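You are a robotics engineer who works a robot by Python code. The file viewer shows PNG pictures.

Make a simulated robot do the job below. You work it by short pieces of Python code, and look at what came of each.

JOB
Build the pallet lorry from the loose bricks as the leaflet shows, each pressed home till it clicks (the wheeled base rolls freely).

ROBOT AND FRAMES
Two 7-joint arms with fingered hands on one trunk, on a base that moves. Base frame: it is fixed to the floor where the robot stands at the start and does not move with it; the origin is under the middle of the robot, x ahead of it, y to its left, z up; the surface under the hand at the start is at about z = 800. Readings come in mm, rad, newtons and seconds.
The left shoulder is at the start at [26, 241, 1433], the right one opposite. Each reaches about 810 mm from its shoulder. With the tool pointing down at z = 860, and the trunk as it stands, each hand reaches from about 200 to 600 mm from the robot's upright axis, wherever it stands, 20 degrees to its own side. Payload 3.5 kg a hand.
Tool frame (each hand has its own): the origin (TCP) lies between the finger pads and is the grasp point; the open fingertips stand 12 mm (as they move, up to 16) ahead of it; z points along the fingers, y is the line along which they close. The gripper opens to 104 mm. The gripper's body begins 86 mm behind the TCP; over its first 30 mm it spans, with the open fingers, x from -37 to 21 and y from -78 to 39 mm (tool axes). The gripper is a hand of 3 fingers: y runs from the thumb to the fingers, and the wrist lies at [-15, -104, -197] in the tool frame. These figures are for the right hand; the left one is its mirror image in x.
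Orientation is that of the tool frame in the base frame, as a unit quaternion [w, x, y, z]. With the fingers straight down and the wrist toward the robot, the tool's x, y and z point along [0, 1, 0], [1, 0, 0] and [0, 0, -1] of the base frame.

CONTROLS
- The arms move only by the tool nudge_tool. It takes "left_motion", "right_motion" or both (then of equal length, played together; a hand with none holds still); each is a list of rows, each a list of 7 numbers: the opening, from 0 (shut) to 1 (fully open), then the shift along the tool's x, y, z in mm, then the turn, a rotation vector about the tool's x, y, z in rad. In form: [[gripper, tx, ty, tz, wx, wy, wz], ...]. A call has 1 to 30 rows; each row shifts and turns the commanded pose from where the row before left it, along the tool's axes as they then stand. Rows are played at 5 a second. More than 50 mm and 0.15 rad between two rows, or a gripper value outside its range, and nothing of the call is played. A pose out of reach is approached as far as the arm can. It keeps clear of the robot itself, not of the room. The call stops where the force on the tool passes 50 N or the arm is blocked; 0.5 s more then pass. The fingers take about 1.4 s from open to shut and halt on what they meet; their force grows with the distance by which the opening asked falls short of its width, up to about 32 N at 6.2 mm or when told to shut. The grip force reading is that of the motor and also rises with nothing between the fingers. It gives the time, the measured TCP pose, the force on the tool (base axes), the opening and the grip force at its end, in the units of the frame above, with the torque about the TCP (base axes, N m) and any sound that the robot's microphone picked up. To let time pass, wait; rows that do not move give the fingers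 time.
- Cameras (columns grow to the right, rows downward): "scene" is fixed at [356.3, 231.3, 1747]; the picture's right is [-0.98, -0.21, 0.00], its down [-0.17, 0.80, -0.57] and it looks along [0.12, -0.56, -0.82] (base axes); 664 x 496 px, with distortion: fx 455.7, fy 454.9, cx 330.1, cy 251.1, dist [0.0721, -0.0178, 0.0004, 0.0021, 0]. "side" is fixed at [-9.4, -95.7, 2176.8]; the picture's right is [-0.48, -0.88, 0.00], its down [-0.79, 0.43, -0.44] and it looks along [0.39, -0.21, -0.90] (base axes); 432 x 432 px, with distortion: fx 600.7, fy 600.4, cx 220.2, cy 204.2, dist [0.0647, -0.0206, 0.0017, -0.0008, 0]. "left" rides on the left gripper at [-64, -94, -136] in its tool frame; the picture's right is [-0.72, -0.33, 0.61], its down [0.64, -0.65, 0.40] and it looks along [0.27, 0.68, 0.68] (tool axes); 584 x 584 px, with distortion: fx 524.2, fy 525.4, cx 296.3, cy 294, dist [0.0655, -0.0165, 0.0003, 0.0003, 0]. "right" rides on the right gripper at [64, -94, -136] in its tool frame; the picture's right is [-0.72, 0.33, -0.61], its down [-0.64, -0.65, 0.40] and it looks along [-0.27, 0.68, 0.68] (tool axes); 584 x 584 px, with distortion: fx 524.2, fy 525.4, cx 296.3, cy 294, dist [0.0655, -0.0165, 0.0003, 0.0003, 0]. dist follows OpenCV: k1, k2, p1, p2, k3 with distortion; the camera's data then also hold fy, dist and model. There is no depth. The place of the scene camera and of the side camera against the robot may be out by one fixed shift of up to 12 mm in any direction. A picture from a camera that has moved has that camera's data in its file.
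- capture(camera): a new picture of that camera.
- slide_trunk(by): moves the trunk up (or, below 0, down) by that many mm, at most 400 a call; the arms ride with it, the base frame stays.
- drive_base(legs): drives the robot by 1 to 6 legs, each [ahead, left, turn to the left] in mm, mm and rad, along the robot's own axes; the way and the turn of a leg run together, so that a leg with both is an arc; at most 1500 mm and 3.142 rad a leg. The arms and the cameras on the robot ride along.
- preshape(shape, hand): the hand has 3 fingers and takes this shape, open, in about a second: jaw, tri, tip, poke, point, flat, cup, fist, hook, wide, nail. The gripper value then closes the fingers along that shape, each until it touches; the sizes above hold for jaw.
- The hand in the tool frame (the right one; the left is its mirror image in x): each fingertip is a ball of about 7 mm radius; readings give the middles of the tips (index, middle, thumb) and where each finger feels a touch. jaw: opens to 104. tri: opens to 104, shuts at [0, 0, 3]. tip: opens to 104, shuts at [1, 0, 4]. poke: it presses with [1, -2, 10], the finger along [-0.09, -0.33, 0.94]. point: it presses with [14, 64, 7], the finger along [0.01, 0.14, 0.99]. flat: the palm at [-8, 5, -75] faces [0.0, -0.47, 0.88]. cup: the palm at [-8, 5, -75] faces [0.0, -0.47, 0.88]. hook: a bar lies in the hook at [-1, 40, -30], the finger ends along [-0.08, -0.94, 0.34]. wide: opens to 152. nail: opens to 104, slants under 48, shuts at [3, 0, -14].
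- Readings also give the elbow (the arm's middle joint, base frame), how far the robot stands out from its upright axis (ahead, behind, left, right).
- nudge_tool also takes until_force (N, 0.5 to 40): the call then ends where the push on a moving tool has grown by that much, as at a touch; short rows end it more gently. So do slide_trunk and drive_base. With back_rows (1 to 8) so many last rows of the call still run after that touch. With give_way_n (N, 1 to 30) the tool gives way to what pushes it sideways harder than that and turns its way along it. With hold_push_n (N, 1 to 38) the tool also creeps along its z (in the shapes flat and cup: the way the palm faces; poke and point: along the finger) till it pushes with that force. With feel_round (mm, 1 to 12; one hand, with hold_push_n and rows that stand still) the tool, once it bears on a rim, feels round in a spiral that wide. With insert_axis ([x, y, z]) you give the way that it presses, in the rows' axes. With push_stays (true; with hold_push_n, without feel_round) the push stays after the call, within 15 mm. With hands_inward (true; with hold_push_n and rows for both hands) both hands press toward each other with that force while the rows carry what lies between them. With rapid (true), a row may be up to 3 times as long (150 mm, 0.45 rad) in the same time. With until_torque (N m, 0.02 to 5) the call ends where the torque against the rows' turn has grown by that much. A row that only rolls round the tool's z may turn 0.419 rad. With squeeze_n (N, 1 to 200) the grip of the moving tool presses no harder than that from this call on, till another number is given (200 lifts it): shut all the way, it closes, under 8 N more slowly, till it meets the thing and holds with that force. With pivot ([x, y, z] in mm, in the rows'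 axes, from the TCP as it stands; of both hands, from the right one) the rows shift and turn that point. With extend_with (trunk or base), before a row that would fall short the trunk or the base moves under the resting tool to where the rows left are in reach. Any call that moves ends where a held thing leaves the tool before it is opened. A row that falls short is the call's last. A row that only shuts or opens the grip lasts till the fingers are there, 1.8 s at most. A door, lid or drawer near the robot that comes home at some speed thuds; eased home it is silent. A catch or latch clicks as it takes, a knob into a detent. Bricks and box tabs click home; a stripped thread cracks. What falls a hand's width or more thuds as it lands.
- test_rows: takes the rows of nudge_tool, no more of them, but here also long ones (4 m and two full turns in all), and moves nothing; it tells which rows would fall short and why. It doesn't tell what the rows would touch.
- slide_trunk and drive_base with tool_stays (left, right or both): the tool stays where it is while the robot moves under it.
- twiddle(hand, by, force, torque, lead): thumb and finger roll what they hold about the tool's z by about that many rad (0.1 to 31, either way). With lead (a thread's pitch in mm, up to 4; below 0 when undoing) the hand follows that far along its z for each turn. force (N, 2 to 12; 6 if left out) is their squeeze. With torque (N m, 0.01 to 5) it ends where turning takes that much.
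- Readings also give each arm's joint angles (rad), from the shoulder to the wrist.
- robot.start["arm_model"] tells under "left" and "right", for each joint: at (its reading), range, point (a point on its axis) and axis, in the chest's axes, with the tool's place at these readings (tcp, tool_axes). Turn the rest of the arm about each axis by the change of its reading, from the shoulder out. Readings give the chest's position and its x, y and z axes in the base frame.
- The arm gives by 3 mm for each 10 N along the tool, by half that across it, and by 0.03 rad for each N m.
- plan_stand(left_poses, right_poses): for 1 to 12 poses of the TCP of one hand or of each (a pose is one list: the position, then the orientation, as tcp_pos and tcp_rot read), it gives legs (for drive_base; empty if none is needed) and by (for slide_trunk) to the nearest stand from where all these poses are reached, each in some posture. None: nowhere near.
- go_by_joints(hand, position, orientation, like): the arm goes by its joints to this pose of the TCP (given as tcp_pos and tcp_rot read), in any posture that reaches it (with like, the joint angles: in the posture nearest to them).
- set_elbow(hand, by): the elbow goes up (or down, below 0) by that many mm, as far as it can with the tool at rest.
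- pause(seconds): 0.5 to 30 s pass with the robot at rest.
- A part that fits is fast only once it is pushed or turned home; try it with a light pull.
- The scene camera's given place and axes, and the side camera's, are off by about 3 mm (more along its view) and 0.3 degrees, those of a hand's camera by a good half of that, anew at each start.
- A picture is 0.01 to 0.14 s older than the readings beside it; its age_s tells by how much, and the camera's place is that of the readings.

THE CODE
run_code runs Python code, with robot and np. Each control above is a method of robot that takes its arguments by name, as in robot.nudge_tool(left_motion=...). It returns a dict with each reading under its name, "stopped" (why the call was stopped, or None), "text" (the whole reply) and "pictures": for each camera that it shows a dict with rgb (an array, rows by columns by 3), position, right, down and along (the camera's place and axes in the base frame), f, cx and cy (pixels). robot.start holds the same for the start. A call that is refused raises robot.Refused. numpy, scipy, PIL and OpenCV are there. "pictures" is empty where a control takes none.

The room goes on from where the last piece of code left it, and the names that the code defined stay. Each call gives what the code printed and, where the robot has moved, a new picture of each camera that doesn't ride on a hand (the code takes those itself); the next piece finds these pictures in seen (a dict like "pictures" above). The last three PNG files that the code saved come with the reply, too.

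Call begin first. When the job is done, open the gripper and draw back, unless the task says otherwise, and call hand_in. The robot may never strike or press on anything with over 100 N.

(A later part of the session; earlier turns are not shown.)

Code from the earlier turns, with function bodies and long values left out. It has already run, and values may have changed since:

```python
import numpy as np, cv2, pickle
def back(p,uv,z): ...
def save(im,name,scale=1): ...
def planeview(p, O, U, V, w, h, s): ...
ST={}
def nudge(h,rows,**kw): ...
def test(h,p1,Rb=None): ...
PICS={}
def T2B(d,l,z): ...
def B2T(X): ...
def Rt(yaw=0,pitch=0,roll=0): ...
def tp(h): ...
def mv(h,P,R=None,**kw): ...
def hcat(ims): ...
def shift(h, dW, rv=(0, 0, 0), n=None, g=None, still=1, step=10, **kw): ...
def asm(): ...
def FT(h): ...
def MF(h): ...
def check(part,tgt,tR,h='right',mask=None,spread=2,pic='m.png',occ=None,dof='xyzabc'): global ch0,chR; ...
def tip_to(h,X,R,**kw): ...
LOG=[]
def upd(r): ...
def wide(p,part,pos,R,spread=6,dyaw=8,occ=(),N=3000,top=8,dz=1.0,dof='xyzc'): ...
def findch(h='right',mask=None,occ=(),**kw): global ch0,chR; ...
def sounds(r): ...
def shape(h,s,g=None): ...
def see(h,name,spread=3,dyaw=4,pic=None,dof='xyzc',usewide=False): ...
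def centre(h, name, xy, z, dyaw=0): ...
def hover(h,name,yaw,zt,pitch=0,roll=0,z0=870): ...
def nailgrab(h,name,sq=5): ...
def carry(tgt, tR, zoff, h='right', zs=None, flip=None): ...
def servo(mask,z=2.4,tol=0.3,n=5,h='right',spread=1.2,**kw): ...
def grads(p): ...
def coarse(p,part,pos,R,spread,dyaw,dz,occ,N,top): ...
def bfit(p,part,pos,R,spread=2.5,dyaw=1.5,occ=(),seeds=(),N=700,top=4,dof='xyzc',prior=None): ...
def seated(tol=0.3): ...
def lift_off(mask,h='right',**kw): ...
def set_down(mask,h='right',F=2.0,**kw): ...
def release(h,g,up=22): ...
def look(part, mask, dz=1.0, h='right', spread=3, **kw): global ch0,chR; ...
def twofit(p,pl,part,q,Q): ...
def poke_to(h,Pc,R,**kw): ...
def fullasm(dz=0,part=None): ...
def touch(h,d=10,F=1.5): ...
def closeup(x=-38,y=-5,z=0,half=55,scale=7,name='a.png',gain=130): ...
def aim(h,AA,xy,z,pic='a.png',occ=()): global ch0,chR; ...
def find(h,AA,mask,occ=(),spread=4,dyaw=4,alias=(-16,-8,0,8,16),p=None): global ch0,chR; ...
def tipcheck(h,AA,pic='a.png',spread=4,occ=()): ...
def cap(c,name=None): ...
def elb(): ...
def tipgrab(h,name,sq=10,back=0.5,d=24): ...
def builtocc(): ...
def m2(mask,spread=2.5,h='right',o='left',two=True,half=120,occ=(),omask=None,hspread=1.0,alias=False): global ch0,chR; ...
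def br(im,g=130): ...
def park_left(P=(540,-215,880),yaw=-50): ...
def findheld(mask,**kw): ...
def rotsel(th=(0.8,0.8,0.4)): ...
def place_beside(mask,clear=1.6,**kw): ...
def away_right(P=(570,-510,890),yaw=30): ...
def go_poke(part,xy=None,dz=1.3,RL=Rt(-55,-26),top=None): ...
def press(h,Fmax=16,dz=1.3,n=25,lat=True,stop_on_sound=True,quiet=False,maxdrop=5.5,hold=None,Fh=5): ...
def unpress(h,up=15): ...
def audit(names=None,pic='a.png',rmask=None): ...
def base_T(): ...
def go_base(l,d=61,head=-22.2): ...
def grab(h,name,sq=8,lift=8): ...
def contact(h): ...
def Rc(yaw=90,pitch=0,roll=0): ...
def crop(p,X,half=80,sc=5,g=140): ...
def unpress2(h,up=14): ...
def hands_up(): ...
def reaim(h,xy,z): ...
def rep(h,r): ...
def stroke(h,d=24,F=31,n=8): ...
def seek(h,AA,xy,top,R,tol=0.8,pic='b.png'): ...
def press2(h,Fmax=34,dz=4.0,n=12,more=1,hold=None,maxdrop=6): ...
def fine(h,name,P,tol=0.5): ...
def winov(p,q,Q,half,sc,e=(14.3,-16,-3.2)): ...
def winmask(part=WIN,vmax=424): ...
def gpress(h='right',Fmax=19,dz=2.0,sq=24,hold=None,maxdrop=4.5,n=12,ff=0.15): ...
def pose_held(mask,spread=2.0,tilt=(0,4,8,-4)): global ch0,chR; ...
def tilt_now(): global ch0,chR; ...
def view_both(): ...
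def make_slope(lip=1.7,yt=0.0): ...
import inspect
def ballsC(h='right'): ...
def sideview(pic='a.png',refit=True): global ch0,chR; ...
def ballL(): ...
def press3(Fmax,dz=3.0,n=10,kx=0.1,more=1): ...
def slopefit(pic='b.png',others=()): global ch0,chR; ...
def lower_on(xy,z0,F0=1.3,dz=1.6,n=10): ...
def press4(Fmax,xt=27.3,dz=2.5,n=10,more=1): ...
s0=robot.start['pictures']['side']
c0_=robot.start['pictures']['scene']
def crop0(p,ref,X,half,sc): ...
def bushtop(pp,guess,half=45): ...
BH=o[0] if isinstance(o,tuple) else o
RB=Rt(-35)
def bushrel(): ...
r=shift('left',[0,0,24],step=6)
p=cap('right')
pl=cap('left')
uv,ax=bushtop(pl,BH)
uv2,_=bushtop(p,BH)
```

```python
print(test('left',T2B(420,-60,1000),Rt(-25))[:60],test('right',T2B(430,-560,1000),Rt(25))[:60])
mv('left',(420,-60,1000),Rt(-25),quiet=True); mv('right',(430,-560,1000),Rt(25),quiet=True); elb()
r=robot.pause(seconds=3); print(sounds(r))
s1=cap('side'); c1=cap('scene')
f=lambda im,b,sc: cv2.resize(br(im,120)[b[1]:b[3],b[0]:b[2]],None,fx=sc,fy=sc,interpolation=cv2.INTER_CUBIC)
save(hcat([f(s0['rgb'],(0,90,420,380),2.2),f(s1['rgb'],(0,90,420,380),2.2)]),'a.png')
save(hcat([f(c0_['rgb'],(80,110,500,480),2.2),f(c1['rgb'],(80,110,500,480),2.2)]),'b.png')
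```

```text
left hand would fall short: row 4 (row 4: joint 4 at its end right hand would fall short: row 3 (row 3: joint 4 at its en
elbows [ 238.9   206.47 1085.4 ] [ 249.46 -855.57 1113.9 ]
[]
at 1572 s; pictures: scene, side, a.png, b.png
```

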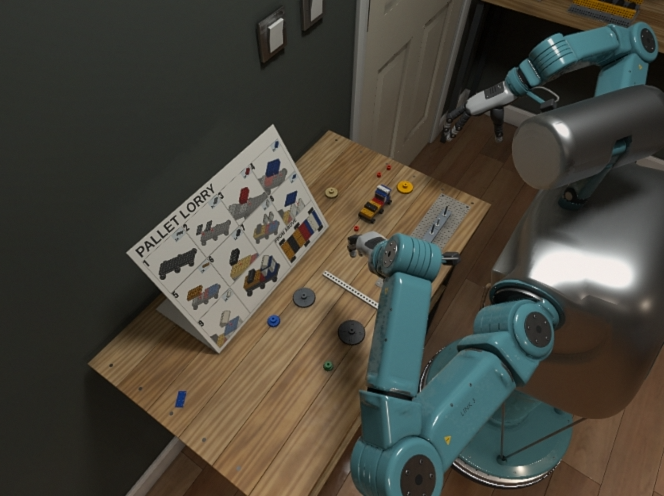

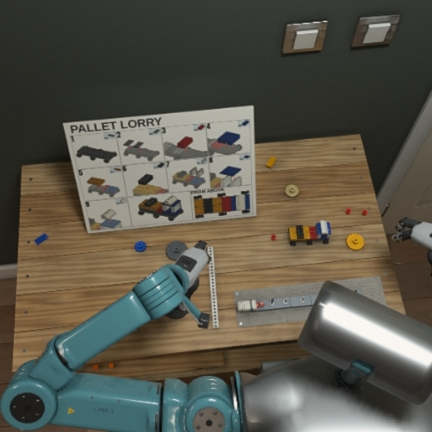

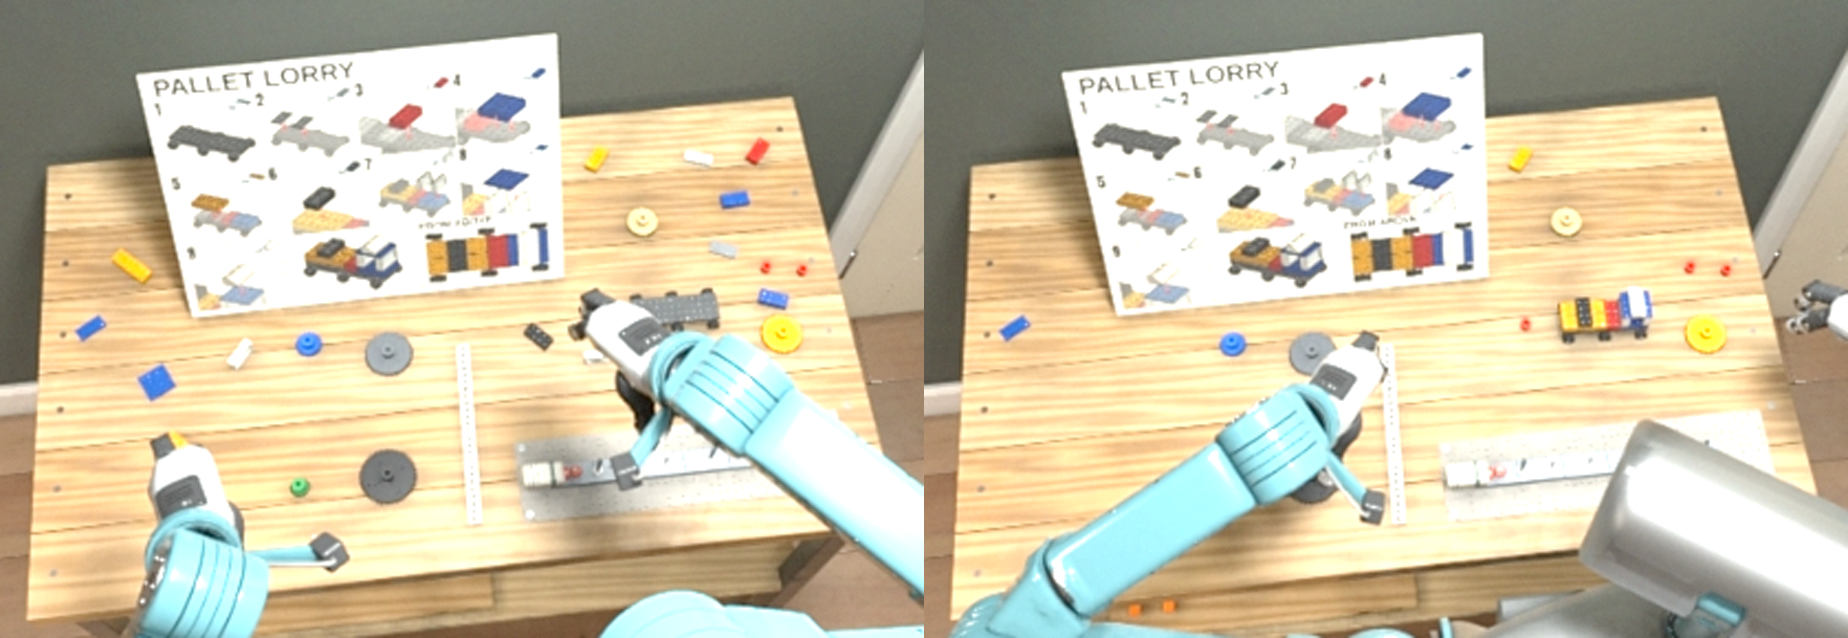

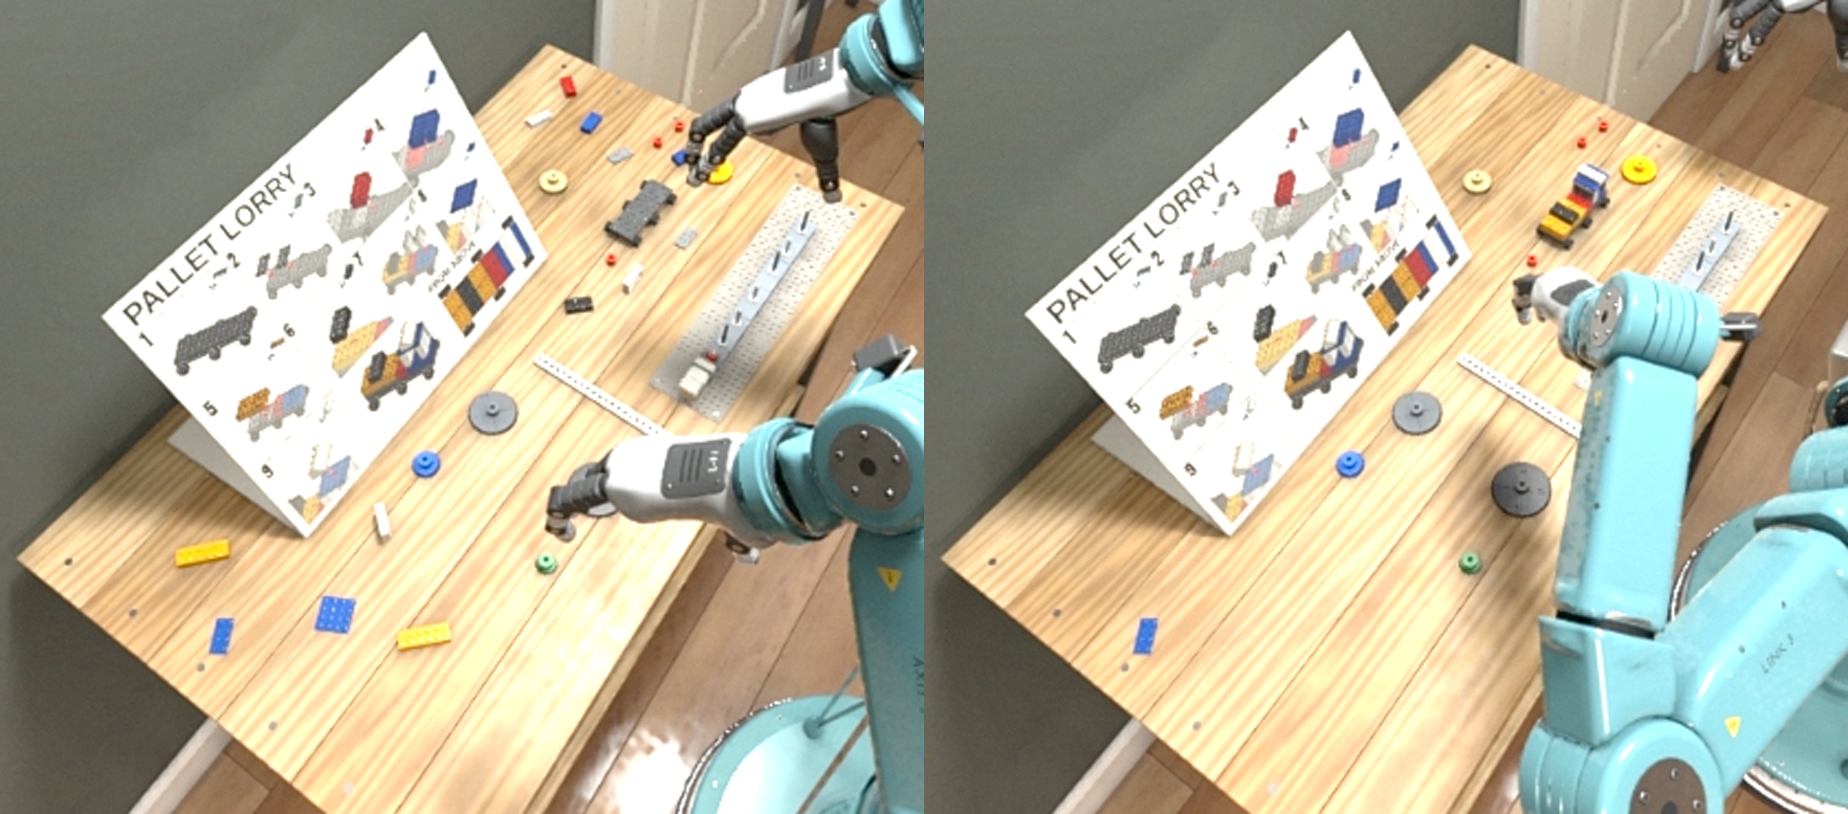

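Request:
hand_in()

```text
Handed in.
```

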